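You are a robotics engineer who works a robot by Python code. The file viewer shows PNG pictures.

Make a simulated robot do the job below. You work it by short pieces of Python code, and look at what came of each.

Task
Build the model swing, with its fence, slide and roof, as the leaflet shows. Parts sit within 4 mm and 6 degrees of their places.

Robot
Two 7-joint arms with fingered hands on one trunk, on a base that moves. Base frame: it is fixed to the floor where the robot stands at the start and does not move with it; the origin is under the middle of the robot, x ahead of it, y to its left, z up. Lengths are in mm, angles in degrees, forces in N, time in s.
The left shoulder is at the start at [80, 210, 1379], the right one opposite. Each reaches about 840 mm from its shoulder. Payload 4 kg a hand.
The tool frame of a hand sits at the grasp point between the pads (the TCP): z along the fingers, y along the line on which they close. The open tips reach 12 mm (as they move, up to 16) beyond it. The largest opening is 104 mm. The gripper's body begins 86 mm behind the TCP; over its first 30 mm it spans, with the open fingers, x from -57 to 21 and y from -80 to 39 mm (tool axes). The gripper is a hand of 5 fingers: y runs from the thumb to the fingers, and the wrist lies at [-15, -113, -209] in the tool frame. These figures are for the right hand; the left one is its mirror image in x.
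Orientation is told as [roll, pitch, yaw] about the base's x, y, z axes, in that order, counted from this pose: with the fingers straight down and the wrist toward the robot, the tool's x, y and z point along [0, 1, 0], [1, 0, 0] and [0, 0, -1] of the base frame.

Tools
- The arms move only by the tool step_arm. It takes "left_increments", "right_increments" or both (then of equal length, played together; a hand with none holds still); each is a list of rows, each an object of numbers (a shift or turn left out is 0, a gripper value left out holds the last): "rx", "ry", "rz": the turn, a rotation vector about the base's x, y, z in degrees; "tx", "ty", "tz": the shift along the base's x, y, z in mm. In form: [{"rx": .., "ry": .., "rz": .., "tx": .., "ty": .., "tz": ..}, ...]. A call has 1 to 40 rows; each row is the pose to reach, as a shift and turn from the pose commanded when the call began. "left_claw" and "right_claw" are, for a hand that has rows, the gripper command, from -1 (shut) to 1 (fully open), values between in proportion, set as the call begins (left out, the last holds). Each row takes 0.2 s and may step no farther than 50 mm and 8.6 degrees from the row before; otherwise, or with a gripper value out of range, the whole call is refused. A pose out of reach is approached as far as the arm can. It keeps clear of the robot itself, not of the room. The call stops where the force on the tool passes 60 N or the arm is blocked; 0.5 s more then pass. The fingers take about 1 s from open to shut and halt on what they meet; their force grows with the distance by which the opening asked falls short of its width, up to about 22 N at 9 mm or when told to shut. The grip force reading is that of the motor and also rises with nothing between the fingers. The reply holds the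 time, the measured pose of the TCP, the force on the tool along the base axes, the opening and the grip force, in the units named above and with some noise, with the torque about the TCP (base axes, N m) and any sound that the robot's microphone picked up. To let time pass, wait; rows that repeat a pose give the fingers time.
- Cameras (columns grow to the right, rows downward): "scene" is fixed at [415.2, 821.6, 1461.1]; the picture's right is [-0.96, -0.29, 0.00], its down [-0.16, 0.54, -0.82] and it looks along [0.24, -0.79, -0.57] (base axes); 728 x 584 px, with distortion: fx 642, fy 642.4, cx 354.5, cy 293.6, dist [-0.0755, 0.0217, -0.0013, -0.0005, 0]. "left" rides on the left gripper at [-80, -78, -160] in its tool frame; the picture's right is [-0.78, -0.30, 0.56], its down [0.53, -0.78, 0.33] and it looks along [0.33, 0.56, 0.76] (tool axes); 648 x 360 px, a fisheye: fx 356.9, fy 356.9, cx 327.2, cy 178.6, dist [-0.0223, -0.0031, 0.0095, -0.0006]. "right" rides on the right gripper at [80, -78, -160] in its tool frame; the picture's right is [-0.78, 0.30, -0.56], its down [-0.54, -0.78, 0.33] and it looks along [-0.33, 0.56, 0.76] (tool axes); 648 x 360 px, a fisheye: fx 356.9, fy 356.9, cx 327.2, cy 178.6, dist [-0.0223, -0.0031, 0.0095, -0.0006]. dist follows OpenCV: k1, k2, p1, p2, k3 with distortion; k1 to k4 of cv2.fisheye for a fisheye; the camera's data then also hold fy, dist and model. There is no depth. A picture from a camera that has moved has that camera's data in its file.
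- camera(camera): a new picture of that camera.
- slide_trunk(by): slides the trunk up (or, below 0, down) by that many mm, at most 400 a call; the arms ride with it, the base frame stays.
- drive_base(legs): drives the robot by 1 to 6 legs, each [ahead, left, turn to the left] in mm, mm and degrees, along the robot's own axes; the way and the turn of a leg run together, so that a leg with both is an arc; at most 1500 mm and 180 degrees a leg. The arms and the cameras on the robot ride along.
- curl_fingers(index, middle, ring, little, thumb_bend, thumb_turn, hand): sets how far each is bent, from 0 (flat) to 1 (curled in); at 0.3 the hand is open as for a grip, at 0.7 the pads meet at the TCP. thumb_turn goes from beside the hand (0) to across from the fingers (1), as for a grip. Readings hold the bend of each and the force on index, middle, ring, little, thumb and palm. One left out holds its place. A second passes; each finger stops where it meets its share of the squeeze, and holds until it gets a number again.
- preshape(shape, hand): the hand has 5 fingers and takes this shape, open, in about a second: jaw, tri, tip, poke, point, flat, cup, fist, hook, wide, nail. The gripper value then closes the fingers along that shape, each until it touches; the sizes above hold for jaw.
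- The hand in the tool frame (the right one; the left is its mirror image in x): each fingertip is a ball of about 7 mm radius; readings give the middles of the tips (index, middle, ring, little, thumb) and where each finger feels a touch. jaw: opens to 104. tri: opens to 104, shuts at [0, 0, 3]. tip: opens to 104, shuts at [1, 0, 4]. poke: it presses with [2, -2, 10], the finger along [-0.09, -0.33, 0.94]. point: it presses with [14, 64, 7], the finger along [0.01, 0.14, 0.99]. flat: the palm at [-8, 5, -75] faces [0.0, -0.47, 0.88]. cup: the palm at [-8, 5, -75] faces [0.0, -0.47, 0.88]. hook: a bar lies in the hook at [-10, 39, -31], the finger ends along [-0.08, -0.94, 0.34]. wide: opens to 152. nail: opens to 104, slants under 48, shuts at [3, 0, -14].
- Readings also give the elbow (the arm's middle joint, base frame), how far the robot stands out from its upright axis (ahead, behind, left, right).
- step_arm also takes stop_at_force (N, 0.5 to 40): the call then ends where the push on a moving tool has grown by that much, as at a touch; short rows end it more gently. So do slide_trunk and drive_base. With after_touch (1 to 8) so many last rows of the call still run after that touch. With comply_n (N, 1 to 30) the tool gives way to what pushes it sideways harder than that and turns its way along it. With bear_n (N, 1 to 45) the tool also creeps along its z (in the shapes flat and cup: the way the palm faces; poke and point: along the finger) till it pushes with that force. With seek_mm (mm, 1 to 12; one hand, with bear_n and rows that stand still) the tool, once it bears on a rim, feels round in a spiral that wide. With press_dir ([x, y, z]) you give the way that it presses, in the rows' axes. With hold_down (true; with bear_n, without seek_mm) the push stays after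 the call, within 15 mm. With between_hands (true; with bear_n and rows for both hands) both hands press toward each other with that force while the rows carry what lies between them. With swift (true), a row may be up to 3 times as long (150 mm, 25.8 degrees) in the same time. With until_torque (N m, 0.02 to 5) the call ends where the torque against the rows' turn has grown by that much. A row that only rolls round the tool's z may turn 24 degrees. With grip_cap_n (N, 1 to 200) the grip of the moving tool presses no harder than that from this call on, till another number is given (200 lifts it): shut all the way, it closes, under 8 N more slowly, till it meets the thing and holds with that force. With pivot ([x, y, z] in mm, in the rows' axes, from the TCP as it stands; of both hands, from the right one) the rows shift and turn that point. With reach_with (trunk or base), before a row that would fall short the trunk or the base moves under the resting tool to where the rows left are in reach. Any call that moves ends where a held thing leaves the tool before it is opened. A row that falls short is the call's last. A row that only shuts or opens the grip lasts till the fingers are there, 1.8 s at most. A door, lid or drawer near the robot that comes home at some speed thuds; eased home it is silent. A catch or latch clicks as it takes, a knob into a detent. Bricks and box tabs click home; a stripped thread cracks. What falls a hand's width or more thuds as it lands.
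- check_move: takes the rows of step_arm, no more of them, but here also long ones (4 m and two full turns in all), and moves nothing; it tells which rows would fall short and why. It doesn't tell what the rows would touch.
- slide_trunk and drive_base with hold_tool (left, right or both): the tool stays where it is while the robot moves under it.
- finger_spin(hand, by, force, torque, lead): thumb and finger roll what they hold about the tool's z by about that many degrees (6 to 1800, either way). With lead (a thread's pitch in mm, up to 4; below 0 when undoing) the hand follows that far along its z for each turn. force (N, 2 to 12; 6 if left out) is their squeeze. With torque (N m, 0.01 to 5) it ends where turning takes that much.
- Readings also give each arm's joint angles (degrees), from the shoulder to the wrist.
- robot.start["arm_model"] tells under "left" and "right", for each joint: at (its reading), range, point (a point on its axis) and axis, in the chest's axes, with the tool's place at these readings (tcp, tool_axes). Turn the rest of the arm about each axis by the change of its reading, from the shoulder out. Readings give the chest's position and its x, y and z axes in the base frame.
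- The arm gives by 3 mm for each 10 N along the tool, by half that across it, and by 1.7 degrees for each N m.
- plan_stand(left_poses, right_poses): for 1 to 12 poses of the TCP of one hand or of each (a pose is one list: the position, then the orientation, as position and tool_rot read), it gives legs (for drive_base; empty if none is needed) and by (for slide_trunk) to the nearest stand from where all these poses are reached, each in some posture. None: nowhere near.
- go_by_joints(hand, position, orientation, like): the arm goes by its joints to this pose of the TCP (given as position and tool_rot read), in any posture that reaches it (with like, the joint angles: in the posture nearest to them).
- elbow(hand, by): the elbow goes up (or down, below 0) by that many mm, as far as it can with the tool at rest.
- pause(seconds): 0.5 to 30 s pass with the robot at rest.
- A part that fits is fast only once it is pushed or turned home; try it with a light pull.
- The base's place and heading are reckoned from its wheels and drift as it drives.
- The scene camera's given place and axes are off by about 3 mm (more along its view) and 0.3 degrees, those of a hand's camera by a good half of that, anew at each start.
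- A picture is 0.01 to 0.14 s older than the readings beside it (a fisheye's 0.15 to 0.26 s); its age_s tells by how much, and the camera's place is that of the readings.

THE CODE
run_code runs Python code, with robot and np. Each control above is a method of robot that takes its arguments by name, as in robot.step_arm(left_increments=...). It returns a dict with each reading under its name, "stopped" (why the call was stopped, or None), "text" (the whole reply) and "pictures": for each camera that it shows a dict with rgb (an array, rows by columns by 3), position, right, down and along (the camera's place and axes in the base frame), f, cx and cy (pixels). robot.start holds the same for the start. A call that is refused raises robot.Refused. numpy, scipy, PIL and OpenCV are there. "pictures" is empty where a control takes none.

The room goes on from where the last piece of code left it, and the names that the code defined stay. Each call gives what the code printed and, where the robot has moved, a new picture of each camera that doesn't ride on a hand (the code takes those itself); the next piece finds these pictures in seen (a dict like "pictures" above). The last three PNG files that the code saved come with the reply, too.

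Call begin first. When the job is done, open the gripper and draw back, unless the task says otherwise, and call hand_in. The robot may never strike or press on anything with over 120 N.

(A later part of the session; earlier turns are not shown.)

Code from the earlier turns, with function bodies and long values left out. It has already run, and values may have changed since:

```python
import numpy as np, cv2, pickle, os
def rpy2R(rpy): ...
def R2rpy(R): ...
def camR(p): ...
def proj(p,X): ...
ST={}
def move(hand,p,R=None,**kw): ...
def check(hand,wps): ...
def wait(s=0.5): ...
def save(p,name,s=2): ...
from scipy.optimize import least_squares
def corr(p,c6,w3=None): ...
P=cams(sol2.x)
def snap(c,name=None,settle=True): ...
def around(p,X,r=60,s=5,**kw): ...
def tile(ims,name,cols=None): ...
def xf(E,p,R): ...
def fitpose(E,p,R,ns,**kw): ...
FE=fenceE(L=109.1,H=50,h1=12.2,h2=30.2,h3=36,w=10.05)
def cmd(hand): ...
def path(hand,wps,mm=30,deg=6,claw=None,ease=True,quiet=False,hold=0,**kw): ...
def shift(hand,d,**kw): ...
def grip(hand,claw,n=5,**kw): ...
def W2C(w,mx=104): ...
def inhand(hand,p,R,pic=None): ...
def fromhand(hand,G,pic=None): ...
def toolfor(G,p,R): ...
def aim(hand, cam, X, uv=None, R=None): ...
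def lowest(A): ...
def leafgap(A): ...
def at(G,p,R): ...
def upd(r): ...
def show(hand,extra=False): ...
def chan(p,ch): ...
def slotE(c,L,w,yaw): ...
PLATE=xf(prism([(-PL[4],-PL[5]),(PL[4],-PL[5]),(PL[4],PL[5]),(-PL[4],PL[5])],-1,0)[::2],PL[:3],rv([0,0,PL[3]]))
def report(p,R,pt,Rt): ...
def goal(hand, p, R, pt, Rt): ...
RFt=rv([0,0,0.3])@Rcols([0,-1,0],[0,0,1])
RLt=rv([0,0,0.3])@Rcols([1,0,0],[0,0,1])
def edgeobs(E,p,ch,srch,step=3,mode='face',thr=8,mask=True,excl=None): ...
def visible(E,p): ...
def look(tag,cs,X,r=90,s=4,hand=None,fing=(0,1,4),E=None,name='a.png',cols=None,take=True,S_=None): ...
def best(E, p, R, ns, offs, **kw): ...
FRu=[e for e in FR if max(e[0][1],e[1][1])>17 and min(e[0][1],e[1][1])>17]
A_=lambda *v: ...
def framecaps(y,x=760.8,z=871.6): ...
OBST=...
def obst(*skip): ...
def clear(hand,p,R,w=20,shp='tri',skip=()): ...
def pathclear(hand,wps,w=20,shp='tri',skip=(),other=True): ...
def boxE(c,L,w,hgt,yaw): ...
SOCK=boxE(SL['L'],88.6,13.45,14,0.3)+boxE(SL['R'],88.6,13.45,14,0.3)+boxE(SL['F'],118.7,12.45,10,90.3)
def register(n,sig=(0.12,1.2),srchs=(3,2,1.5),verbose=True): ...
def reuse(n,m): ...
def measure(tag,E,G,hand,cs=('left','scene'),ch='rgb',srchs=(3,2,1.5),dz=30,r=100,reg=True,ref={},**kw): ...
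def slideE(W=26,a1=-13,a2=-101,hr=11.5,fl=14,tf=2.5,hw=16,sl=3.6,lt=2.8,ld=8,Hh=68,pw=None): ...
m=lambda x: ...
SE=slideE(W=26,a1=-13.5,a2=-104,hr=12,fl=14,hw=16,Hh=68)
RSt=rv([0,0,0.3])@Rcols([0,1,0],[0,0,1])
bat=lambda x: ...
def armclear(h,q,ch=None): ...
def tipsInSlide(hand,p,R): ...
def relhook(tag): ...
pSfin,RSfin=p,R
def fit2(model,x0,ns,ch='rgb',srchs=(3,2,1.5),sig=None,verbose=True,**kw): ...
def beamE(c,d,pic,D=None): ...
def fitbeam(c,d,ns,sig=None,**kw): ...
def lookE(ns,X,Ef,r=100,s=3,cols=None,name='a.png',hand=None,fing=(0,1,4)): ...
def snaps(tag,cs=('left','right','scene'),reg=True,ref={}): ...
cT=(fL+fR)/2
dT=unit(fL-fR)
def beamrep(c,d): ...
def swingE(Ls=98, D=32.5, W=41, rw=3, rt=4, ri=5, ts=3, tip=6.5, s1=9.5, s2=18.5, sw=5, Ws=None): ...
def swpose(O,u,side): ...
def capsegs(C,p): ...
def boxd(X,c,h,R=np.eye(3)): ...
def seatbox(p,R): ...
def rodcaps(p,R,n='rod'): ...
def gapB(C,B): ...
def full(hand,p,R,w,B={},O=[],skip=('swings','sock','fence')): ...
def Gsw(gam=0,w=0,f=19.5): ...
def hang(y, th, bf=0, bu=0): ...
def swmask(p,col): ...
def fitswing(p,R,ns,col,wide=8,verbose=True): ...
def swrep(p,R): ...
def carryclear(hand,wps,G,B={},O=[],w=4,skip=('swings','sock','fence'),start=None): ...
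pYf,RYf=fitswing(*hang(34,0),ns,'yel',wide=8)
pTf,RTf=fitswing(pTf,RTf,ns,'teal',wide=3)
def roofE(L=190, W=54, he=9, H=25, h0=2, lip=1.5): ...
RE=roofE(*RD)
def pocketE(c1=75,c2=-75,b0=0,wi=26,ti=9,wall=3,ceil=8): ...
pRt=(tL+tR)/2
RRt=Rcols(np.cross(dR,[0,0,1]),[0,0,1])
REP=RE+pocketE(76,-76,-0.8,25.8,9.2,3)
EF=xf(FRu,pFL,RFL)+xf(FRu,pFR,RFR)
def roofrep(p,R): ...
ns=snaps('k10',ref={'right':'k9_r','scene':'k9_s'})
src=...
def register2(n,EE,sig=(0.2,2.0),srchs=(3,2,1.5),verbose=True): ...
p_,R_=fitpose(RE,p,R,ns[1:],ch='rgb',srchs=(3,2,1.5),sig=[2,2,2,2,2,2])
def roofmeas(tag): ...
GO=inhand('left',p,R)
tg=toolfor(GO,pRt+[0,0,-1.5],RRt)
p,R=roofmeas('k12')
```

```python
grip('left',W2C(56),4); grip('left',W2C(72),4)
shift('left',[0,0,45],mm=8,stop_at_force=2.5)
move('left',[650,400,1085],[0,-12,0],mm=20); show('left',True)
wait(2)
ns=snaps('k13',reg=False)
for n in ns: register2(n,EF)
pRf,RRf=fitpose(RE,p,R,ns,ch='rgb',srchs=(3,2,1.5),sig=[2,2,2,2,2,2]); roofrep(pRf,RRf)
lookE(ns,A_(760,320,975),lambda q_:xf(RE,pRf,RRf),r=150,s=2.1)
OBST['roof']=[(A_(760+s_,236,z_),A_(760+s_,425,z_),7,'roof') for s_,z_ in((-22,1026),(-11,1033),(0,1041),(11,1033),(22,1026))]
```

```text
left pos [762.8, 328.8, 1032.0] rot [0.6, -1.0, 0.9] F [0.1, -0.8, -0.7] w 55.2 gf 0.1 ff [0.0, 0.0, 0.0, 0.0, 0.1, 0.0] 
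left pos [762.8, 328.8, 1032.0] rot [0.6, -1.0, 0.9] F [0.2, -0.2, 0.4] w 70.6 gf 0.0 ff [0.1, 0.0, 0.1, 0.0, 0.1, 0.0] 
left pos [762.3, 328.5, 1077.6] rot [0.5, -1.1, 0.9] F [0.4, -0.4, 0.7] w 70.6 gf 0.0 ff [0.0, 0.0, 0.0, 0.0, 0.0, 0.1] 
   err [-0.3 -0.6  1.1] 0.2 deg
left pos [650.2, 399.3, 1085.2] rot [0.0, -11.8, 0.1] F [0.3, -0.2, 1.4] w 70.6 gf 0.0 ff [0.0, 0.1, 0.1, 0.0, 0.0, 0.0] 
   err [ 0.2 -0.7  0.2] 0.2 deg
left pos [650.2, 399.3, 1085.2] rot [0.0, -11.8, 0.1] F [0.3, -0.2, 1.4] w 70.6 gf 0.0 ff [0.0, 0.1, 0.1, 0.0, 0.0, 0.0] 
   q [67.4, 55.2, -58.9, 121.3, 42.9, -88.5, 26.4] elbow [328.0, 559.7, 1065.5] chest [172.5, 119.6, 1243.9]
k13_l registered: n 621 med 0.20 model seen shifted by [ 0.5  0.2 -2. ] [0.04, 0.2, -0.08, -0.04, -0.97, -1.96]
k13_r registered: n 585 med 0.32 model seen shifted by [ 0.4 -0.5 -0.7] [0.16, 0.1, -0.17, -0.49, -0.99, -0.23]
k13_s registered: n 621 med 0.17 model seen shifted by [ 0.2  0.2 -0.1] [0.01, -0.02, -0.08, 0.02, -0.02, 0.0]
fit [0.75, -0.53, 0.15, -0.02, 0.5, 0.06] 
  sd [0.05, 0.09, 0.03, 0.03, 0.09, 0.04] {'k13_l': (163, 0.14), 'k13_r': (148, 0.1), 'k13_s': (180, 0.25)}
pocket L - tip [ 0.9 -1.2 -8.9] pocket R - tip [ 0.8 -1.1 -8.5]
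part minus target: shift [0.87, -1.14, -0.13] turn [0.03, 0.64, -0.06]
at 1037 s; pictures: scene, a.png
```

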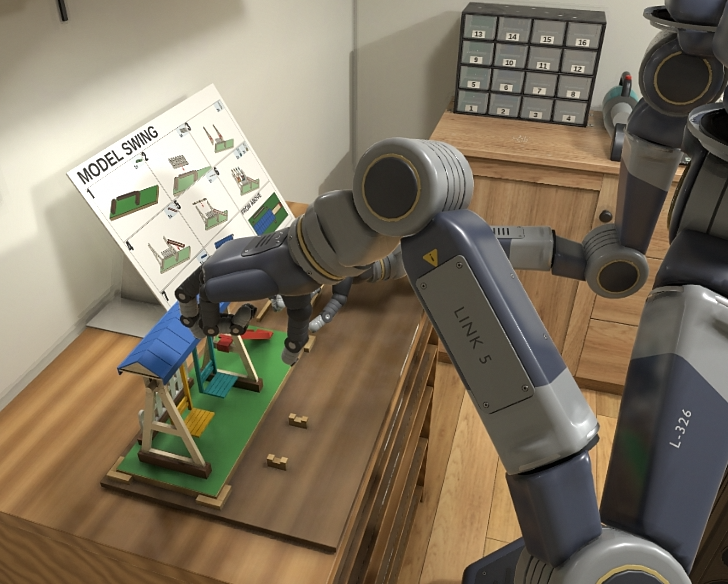

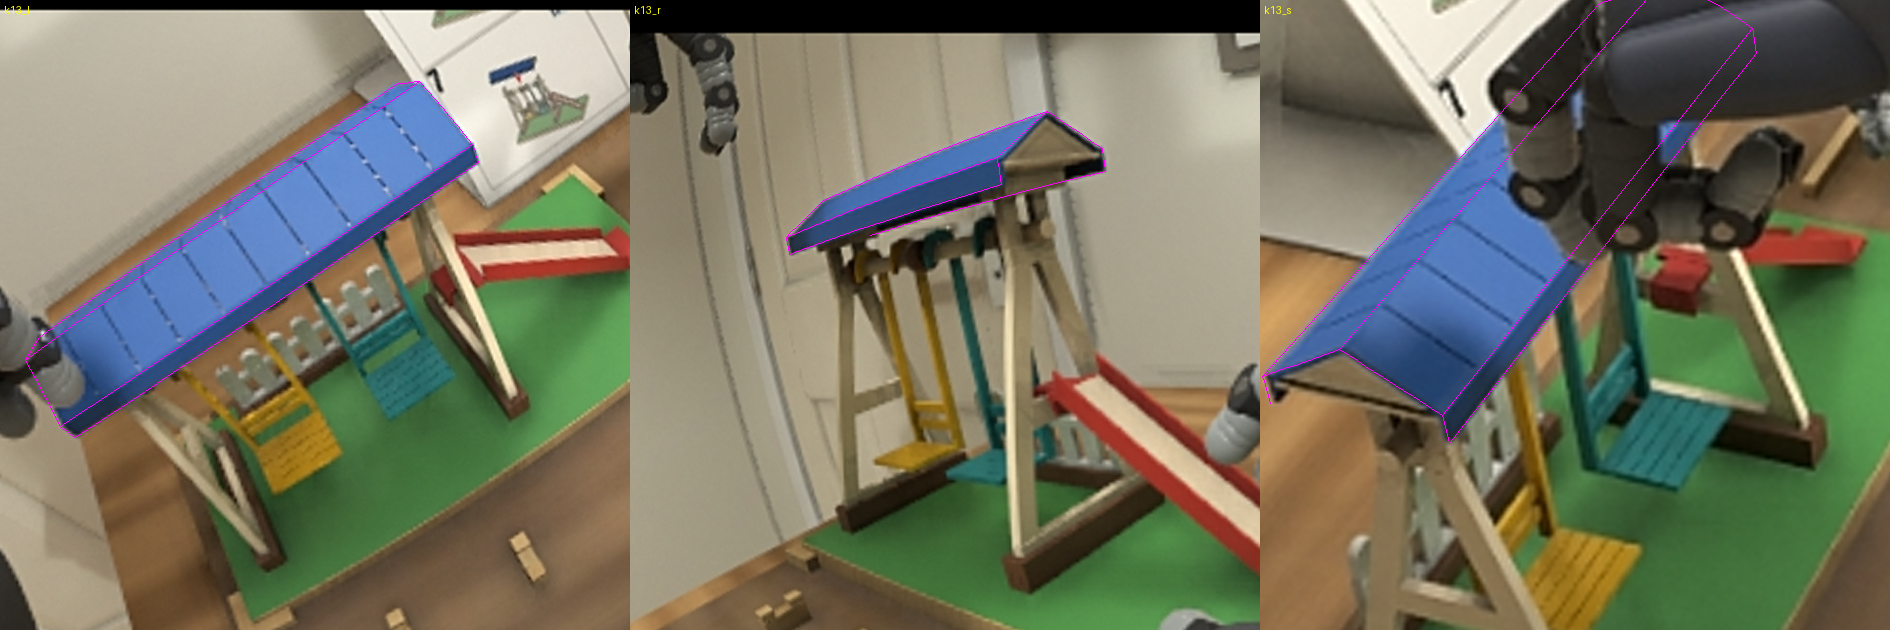

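```python
pF0=A_(813.5,331.3,871.8); print(RFt.round(3).tolist(),len(FE))
NS=['g11_l','i1_l','e10_l','g1_l','e15_r','i4_r','g11_s','k13_l']
pFe,RFe=best(FE,pF0,RFt,NS,[(0,0,0),(0,0,0,0,3,0),(0,0,0,0,-3,0)],sig=[0.3,0.5,0.5,0.5,5,0.5])
report(pFe,RFe,pF0,RFt)
lookE(NS[:6],A_(813,331,900),lambda q_:xf(FE,pFe,RFe),r=62,s=5,cols=3)
```

```text
[[0.005, 0.0, -1.0], [-1.0, 0.0, -0.005], [0.0, 1.0, 0.0]] 90
  start (0, 0, 0) score 546 shift [-1.1 -0.7 -0.5] turn [-0.6  0.7  0.4]
  start (0, 0, 0, 0, 3, 0) score 525 shift [-3.8 -0.5 -0.5] turn [-0.1  7.5  0.2]
  start (0, 0, 0, 0, -3, 0) score 553 shift [-1.1 -0.7 -0.5] turn [-0.7  0.6  0.4]
part minus target: shift [-1.11, -0.74, -0.55] turn [-0.67, 0.59, 0.36]
at 1037 s; pictures: a.png
```

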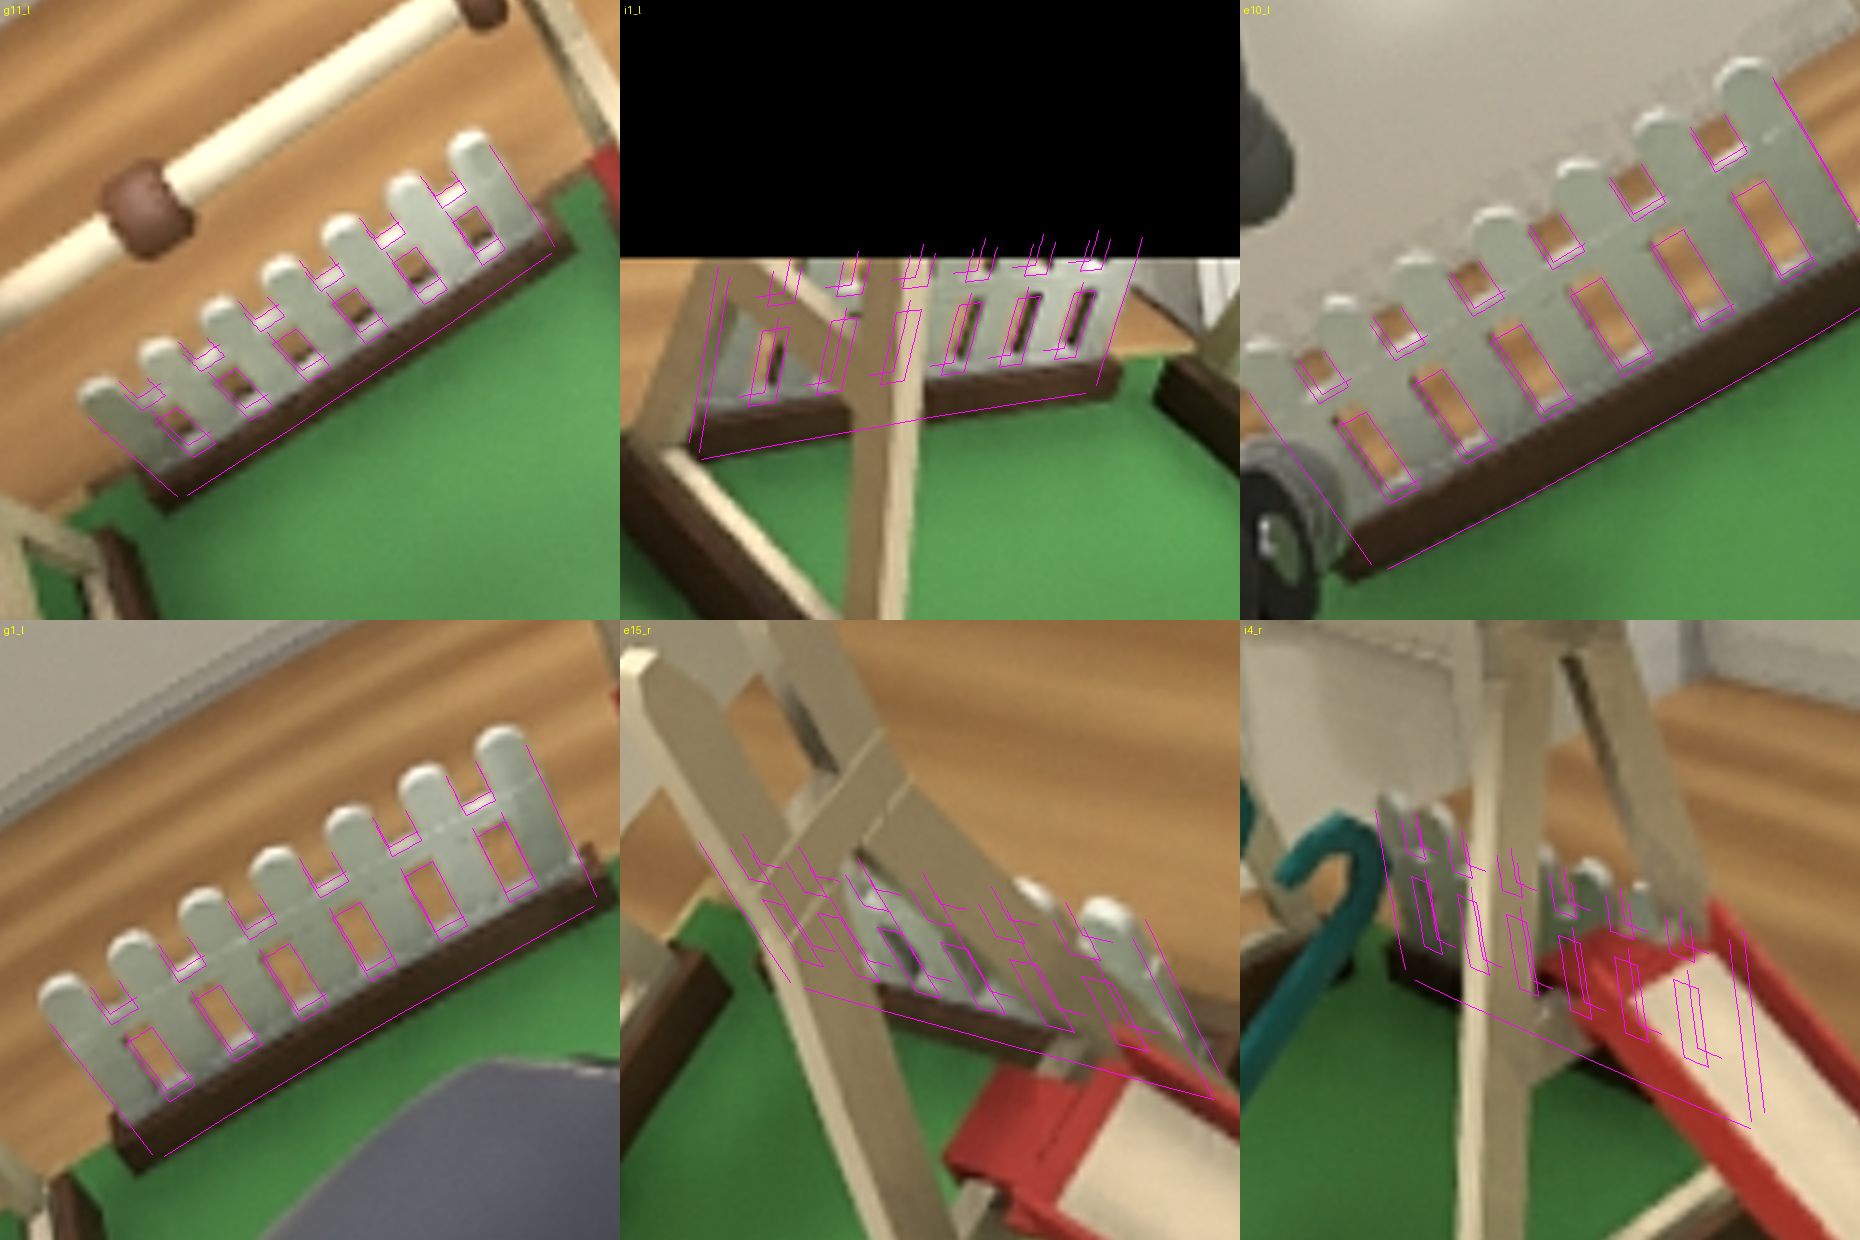

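```python
vl=aim('left',np.array((610,590,1060.)),(775,330,935),(480,170),rpy2R([-40,-20,-10])); print(vl[0],R2rpy(vl[1]),full('left',*vl,70))
wl=[(A_(620,480,1050),rpy2R([-15,-15,-5])),vl]; pathclear('left',wl,70); r=check('left',wl)
vr=aim('right',np.array((520,130,1060.)),(765,290,940),(170,170),rpy2R([45,-35,0])); print(vr[0],R2rpy(vr[1]),full('right',*vr,40)); pathclear('right',[vr],40); r2=check('right',[vr])
```

```text
[739.1 506.  940.2] [-46.9 -24.7  -9.3] ((77.5, 'th0', 'board'), (71.3, 'ix0', 'beam'))
least gap (np.float64(45.9), 'ix0', 'roof', [671.0, 491.0, 1003.0]) lowest (np.float64(912.6), 'th0')
every row is in reach
left fingertips at the last pose, as now bent (base frame): [[774.0, 492.0, 961.0], [782.0, 503.0, 949.0], [734.0, 565.0, 954.0], [735.0, 578.0, 950.0], [700.0, 511.0, 919.0]]
[683.6 144.1 954.5] [ 36.6 -32.9  -6. ] ((66.0, 'th0', 'plate'), (74.3, 'md0', 'slide'))
least gap (np.float64(47.1), 'md0', 'slide', [700.0, 142.0, 931.0]) lowest (np.float64(906.9), 'th0')
every row is in reach
right fingertips at the last pose, as now bent (base frame): [[708.0, 149.0, 972.0], [713.0, 134.0, 963.0], [658.0, 90.0, 976.0], [656.0, 78.0, 974.0], [663.0, 145.0, 937.0]]
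at 1037 s; pictures: scene
```

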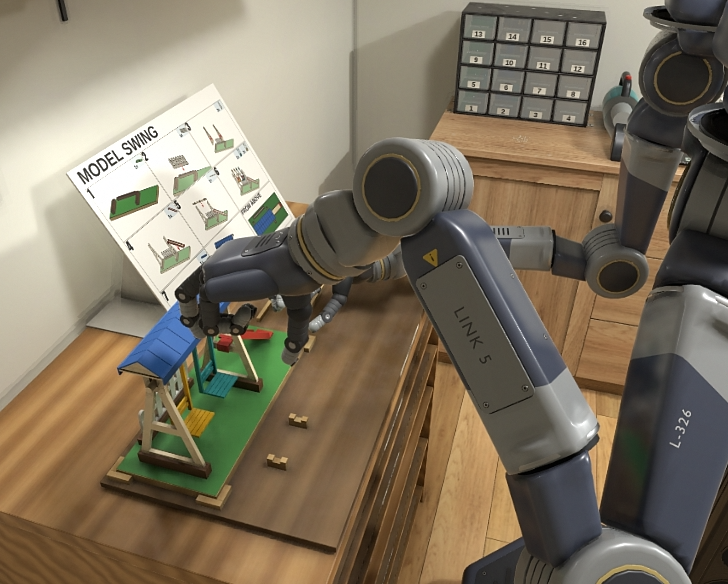

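```python
path('left',[wl[0],(vl[0]+[0,12,0],vl[1])],mm=20,deg=6); move('right',*vr,mm=15)
ns=snaps('m1')
FEv=[e for e in FE if max(e[0][1],e[1][1])>11]
fe=best(FEv,pF0,RFt,ns+['g11_l','e10_l','g1_l'],[(0,0,0),(0,0,0,0,3,0),(0,0,0,0,-3,0)],sig=[0.1,0.3,0.3,0.3,5,0.2]); print('fence'); report(*fe,pF0,RFt)
for nm,c in (('frame L',A_(760.5,406.05,871.6)),('frame R',A_(761.2,255.8,871.6))):
    Ev=[e for e in FRu if min(e[0][1],e[1][1])<140]; a=fitpose(Ev,c,RLt,ns,ch='rgb',srchs=(3,2,1.5),sig=[1,1,1,3,1,1],verbose=False); print(nm); report(*a,c,RLt)
    if nm=='frame L': fl=a
    else: fr=a
sl=fitpose(SE,pSfin,RSfin,ns,ch='rgb',srchs=(3,2,1.5),sig=[1,1,1,1,1,1],verbose=False); print('slide'); report(*sl,A_(761.2,255.8,939.7),RSt)
ye=fitswing(pYf,RYf,ns,'yel',wide=3,verbose=False); swrep(*ye); te=fitswing(pTf,RTf,ns,'teal',wide=3,verbose=False); swrep(*te)
ro=fitpose(RE,pRf,RRf,ns,ch='rgb',srchs=(3,2,1.5),verbose=False); print('roof'); report(*ro,A_(760.85,330.9,1019.7),RRt)
tile([save(P['m1_l'],None,2.4),save(P['m1_r'],None,2.4)],'a.png',1)
lookE(['m1_l'],A_(813,345,900),lambda q_:xf(FEv,*fe),r=70,s=7,name='b.png')
```

```text
left pos [738.7, 518.8, 937.3] rot [-46.9, -25.0, -9.2] F [-0.1, 0.6, 0.0] w 70.6 gf 0.0 ff [0.1, 0.0, 0.0, 0.1, 0.0, 0.0] 
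   err [-0.4  0.8 -2.9] 0.3 deg
right pos [683.7, 143.4, 955.1] rot [37.0, -33.1, -6.2] F [0.5, -1.2, 0.1] w 40.5 gf 0.0 ff [0.0, 0.0, 0.0, 0.1, 0.0, 0.1] 
   err [ 0.1 -0.7  0.6] 0.4 deg
m1_l registered: n 253 med 0.25 model seen shifted by [0.5 0.3 0.7]
m1_r registered: n 206 med 0.19 model seen shifted by [ 1.2 -0.6 -0.6]
m1_s registered: n 267 med 0.23 model seen shifted by [ 0.   0.2 -0.1]
  start (0, 0, 0) score 496 shift [ 0.1 -0.5  1. ] turn [-0.1 -2.8  0. ]
  start (0, 0, 0, 0, 3, 0) score 506 shift [-0.1 -0.5  1. ] turn [-0.2 -2.2  0.2]
  start (0, 0, 0, 0, -3, 0) score 488 shift [ 0.1 -0.5  1. ] turn [-0.1 -2.8  0. ]
fence
part minus target: shift [-0.09, -0.54, 1.0] turn [-0.24, -2.16, 0.19]
frame L
part minus target: shift [-0.55, -0.06, 0.44] turn [0.06, -0.04, -0.0]
frame R
part minus target: shift [-0.35, 0.02, 0.24] turn [0.01, -0.01, 0.13]
slide
part minus target: shift [-0.05, 0.95, 0.3] turn [0.17, 1.98, 0.89]
y 15.6 beam at f -0.1 u -1.1 | y 52.6 beam at f -0.1 u -1.2 | centre y 34.1 slant 0.4  w-axis [-0.1 -0.  -0. ]
y -52.4 beam at f -0.2 u -0.9 | y -15.4 beam at f -0.2 u -1.0 | centre y -33.9 slant -0.3  w-axis [-0.2 -0.   0. ]
roof
part minus target: shift [0.4, -2.02, -0.07] turn [0.08, 0.52, 0.05]
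at 1044 s; pictures: scene, a.png, b.png
```

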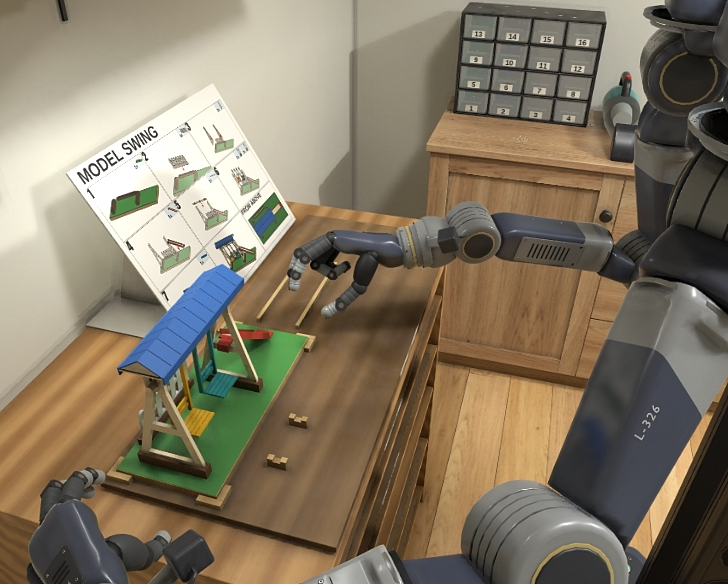

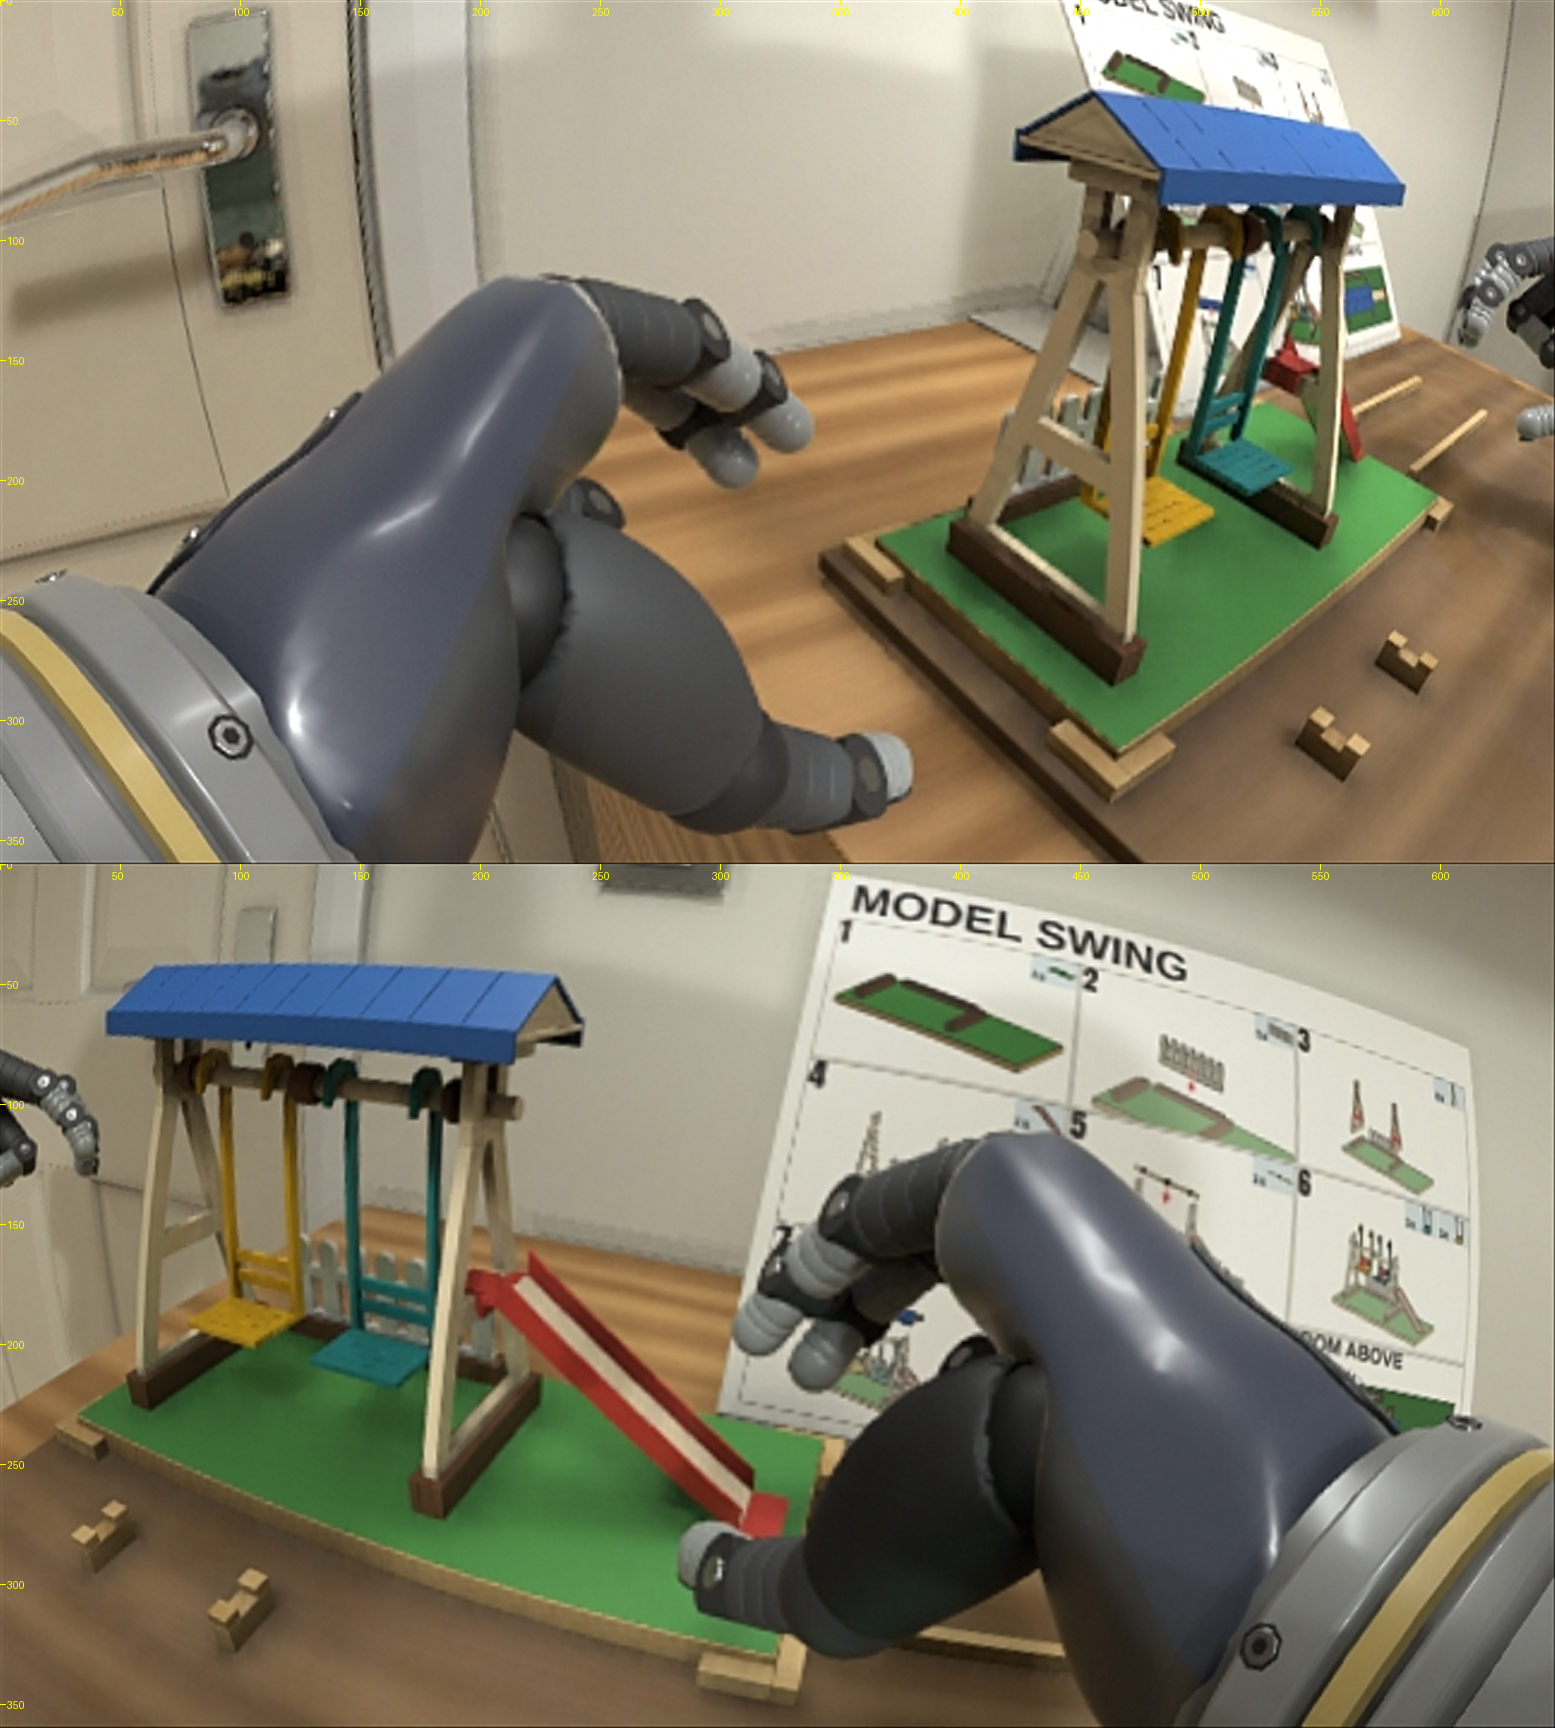

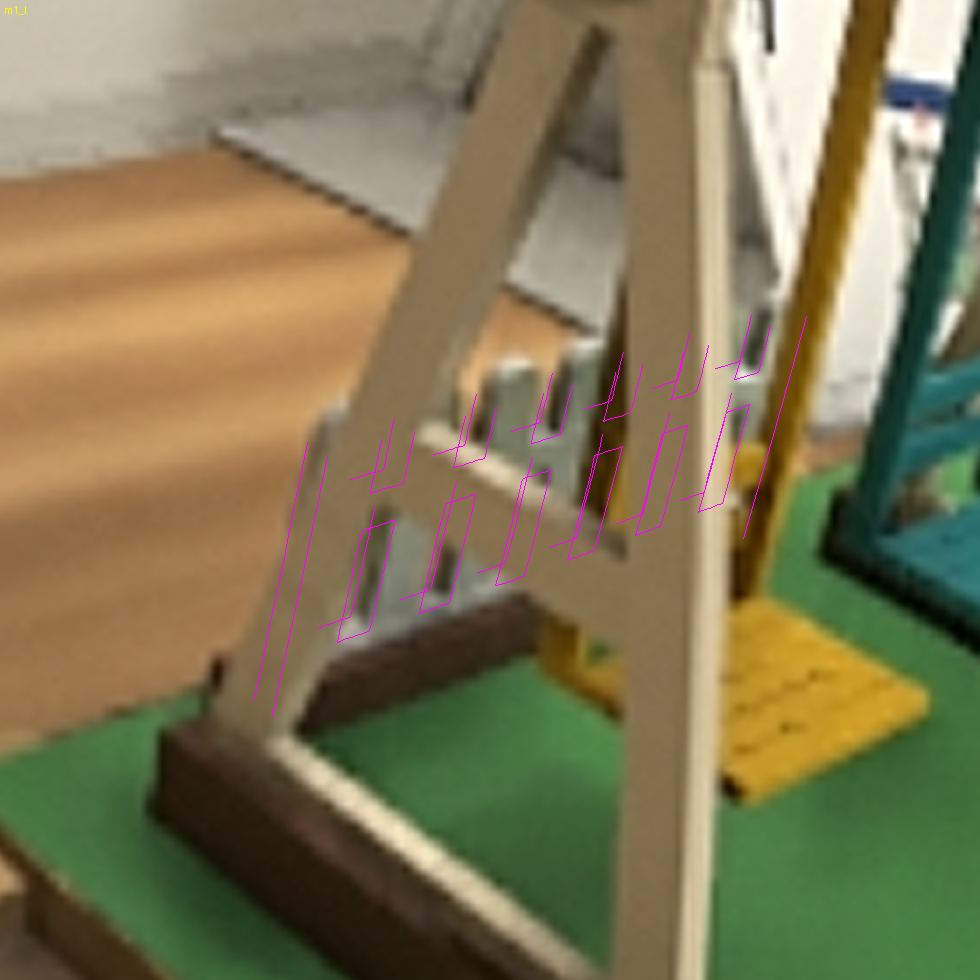

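```python
c_,d_=fitbeam(cT,dT,ns,srchs=(3,2,1.5),sig=[0.5,3,0.5,0.5,0.5]); beamrep(c_,d_)
wl=[(A_(660,535,975),cmd('left')[1]),(A_(560,500,1030),rpy2R([-15,-25,-5]))]; wr=[(A_(620,90,1000),cmd('right')[1]),(A_(550,-80,1040),rpy2R([10,-25,0]))]
pathclear('left',wl,70); pathclear('right',wr,40); a=check('left',wl); b=check('right',wr)
if a['text'].startswith('every row') and b['text'].startswith('every row'):
    path('left',wl,mm=25); path('right',wr,mm=25); grip('left',1,5); grip('right',1,5); wait(3)
    snap('scene','end_s'); register('end_s')
    print('roof'); report(*fitpose(RE,*ro,['end_s'],ch='rgb',srchs=(2,1.5),sig=[.5]*6,verbose=False),*ro)
    around(P['end_s'],A_(760,290,940),135,5,name='a.png',tick=0)
```

```text
fit [-0.98, -0.18, 0.31, 0.2, 0.12] 
  sd [0.09, 0.15, 0.05, 0.14, 0.09] {'m1_l': (62, 0.31), 'm1_r': (65, 0.19), 'm1_s': (54, 0.14)}
over L fork [-0.8 -0.3  0.4] over R fork [-1.1 -0.1  0.2]
least gap (np.float64(81.8), 'ix0', 'beam', [719.0, 523.0, 948.0]) lowest (np.float64(920.4), 'th0')
least gap (np.float64(97.4), 'md0', 'slide', [668.0, 130.0, 966.0]) lowest (np.float64(940.7), 'th0')
every row is in reach
left fingertips at the last pose, as now bent (base frame): [[599.0, 486.0, 1047.0], [602.0, 503.0, 1043.0], [538.0, 539.0, 1070.0], [535.0, 552.0, 1073.0], [522.0, 501.0, 1010.0]]
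right hand would fall short: row 2 (row 2: the arm would meet the robot's body; short by 25.0 mm and 3.0 degrees; the last pose is in reach with the trunk moved by 50.0 mm; with reach_with the robot looks for a place from which the rows are in reach)
right fingertips at the last pose, as now bent (base frame): [[576.0, -71.0, 1050.0], [578.0, -88.0, 1047.0], [522.0, -115.0, 1083.0], [520.0, -127.0, 1086.0], [525.0, -80.0, 1025.0]]
at 1044 s; pictures: scene
```

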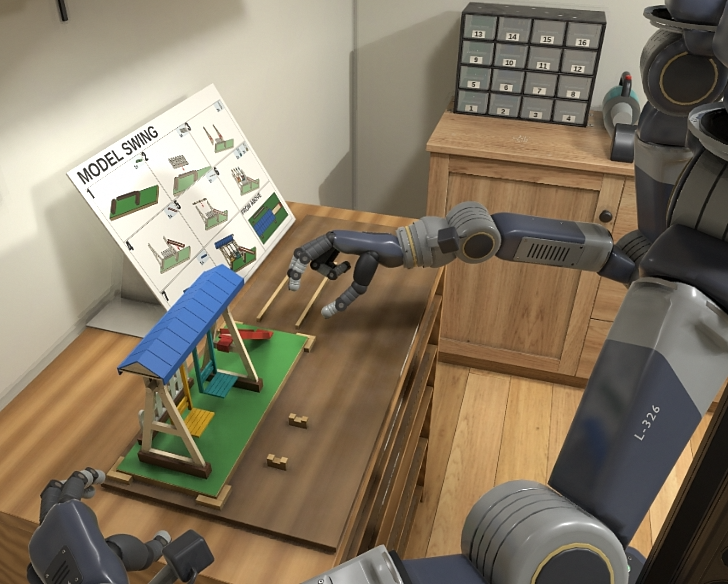

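```python
import inspect
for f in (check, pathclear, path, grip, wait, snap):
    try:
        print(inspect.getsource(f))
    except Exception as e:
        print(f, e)
print(cmd('left')[0], cmd('right')[0])
print(wl)
wr=[(A_(620,90,1000),cmd('right')[1]),(A_(620,-80,1020),rpy2R([10,-15,0]))]
print(check('left',wl))
print(check('right',wr))
```

```text
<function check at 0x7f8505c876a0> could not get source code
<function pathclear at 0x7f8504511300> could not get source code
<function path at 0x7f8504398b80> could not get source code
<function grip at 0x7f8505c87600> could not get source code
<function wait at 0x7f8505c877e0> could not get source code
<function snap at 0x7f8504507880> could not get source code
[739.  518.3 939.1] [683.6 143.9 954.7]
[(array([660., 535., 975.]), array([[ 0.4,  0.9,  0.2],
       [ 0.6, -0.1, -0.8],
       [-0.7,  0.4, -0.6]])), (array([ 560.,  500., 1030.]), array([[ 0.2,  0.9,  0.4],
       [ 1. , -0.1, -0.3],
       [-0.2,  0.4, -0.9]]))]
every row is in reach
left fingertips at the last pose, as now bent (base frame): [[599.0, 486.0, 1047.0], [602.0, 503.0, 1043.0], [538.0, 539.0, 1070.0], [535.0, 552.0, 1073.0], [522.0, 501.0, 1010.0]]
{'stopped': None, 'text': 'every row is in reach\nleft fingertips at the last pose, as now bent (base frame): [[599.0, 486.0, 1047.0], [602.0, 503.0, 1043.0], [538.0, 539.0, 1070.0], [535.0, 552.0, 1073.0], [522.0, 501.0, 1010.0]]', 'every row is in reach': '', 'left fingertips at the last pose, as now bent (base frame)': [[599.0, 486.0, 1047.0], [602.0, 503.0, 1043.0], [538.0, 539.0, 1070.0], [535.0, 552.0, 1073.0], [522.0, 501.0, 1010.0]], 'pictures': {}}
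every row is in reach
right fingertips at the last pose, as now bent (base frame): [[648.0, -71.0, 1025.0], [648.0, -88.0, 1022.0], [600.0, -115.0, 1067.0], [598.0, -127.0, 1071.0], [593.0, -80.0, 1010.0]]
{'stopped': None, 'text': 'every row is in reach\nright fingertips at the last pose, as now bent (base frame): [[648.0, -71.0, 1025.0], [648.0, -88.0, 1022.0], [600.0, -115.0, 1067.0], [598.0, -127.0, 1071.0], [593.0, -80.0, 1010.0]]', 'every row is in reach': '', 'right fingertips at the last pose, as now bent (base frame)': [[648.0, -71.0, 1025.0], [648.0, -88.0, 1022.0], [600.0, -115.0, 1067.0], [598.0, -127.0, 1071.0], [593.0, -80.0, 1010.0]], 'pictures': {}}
at 1044 s; pictures: scene
```

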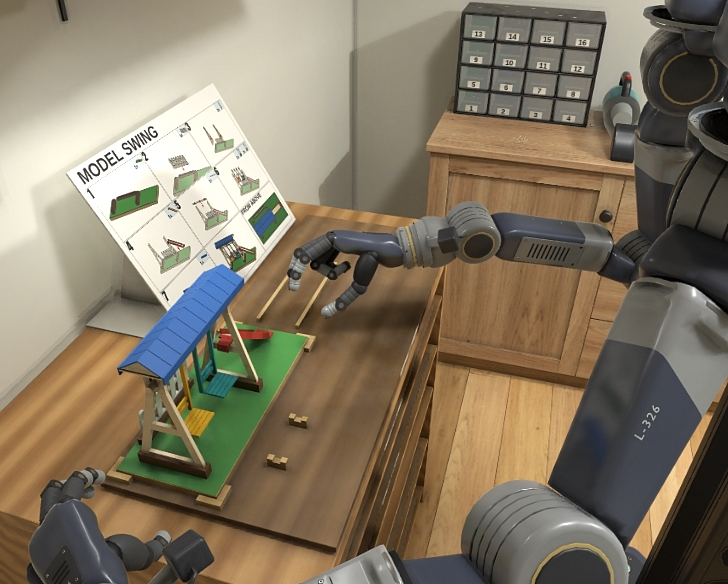

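```python
r=path('left',wl,mm=25)
r=path('right',wr,mm=25)
r=grip('left',1,5); r=grip('right',1,5)
r=wait(3)
snap('scene','end_s')
print(cmd('left')[0], cmd('right')[0])
around(P['end_s'],A_(760,290,940),135,5,name='a.png',tick=0)
```

```text
left pos [560.6, 499.3, 1029.7] rot [-15.3, -24.9, -4.6] F [-0.6, 0.6, 0.2] w 70.6 gf 0.1 ff [0.0, 0.0, 0.0, 0.1, 0.1, 0.1] 
   err [ 0.6 -0.7 -0.3] 0.4 deg
right pos [620.4, -80.9, 1019.9] rot [10.0, -14.8, 0.0] F [-1.3, 0.5, 0.1] w 40.5 gf 0.0 ff [0.0, 0.1, 0.0, 0.0, 0.0, 0.0] 
   err [ 0.4 -0.9 -0.1] 0.2 deg
left pos [560.1, 499.0, 1029.9] rot [-15.5, -24.9, -4.7] F [-0.6, -0.9, 0.3] w 99.3 gf 0.0 ff [0.0, 0.0, 0.1, 0.0, 0.0, 0.0] 
right pos [619.6, -80.2, 1020.7] rot [9.9, -14.8, 0.0] F [0.3, 0.5, -0.8] w 102.9 gf 0.1 ff [0.1, 0.0, 0.1, 0.0, 0.0, 0.0] 
[ 560.2  499.7 1029.9] [ 620.1  -80.3 1020. ]
at 1063 s; pictures: scene, a.png
```

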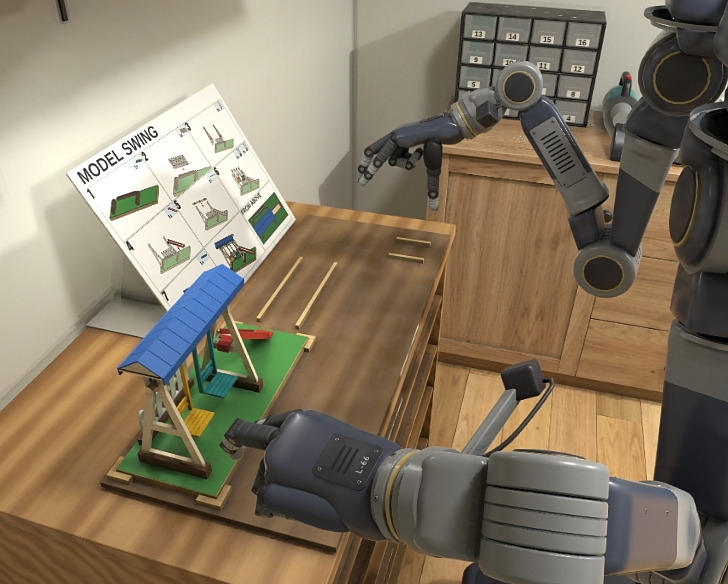

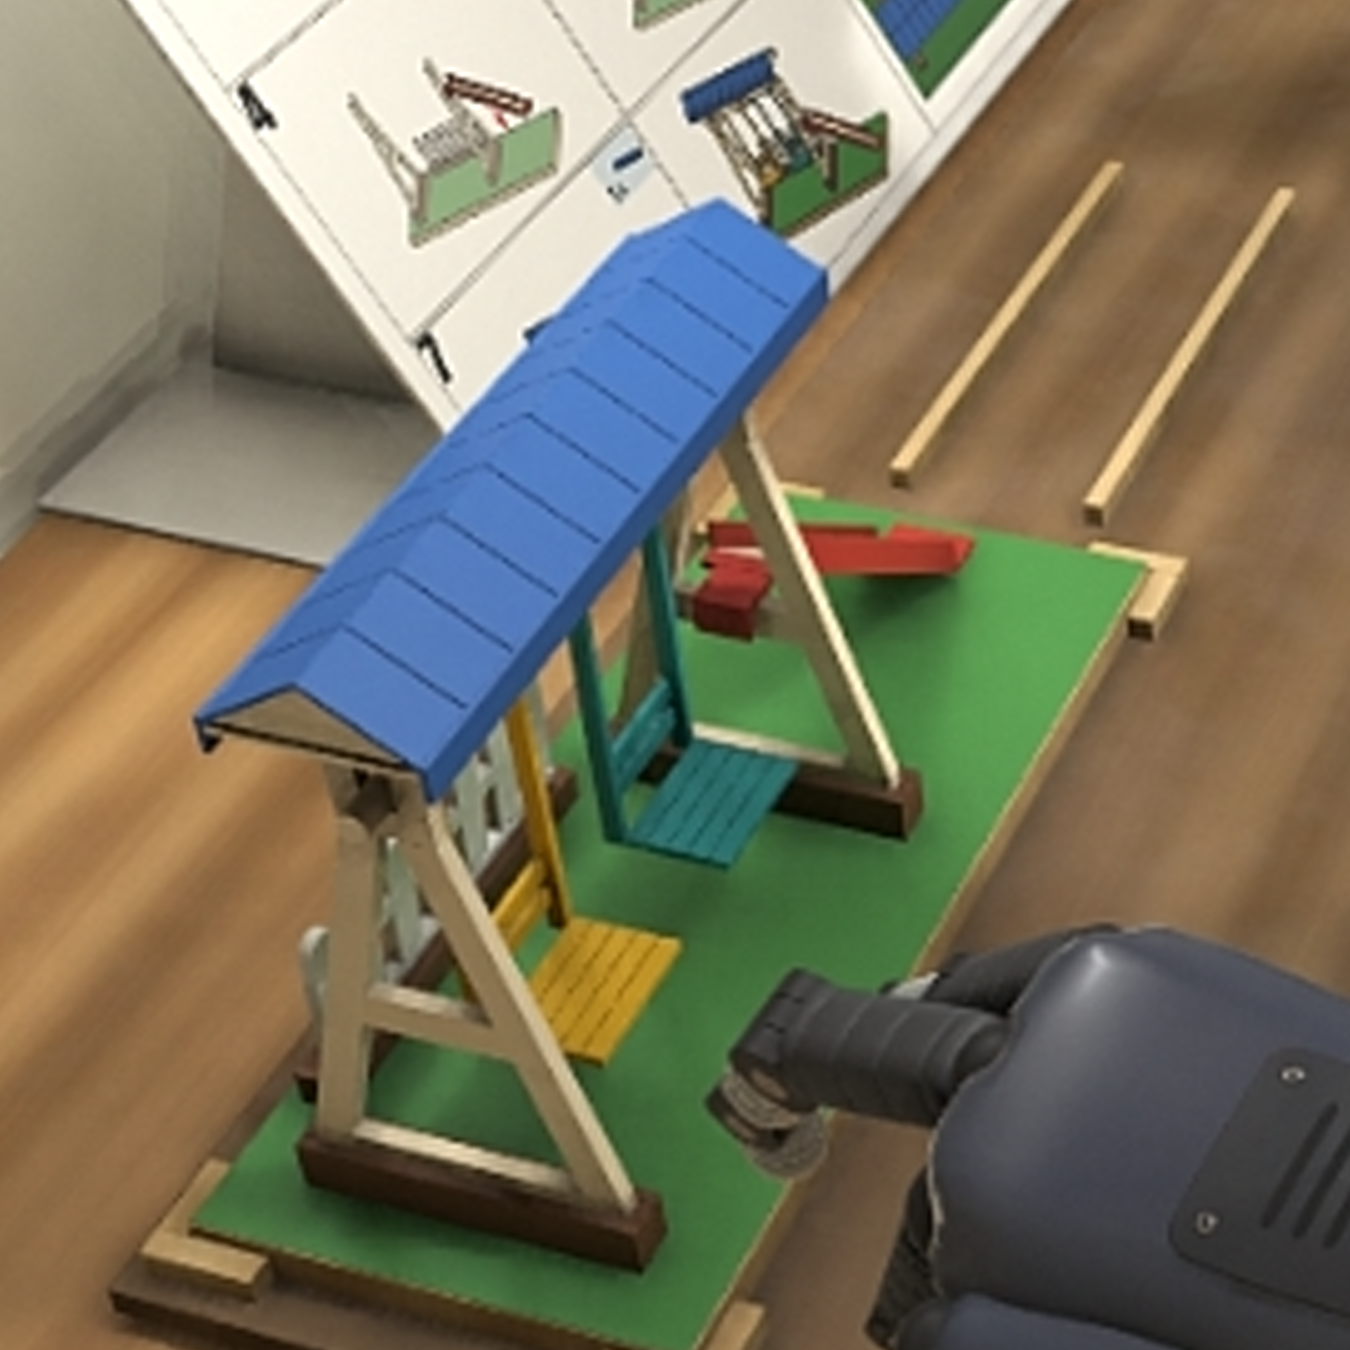

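Request:
hand_in()

```text
Handed in.
```

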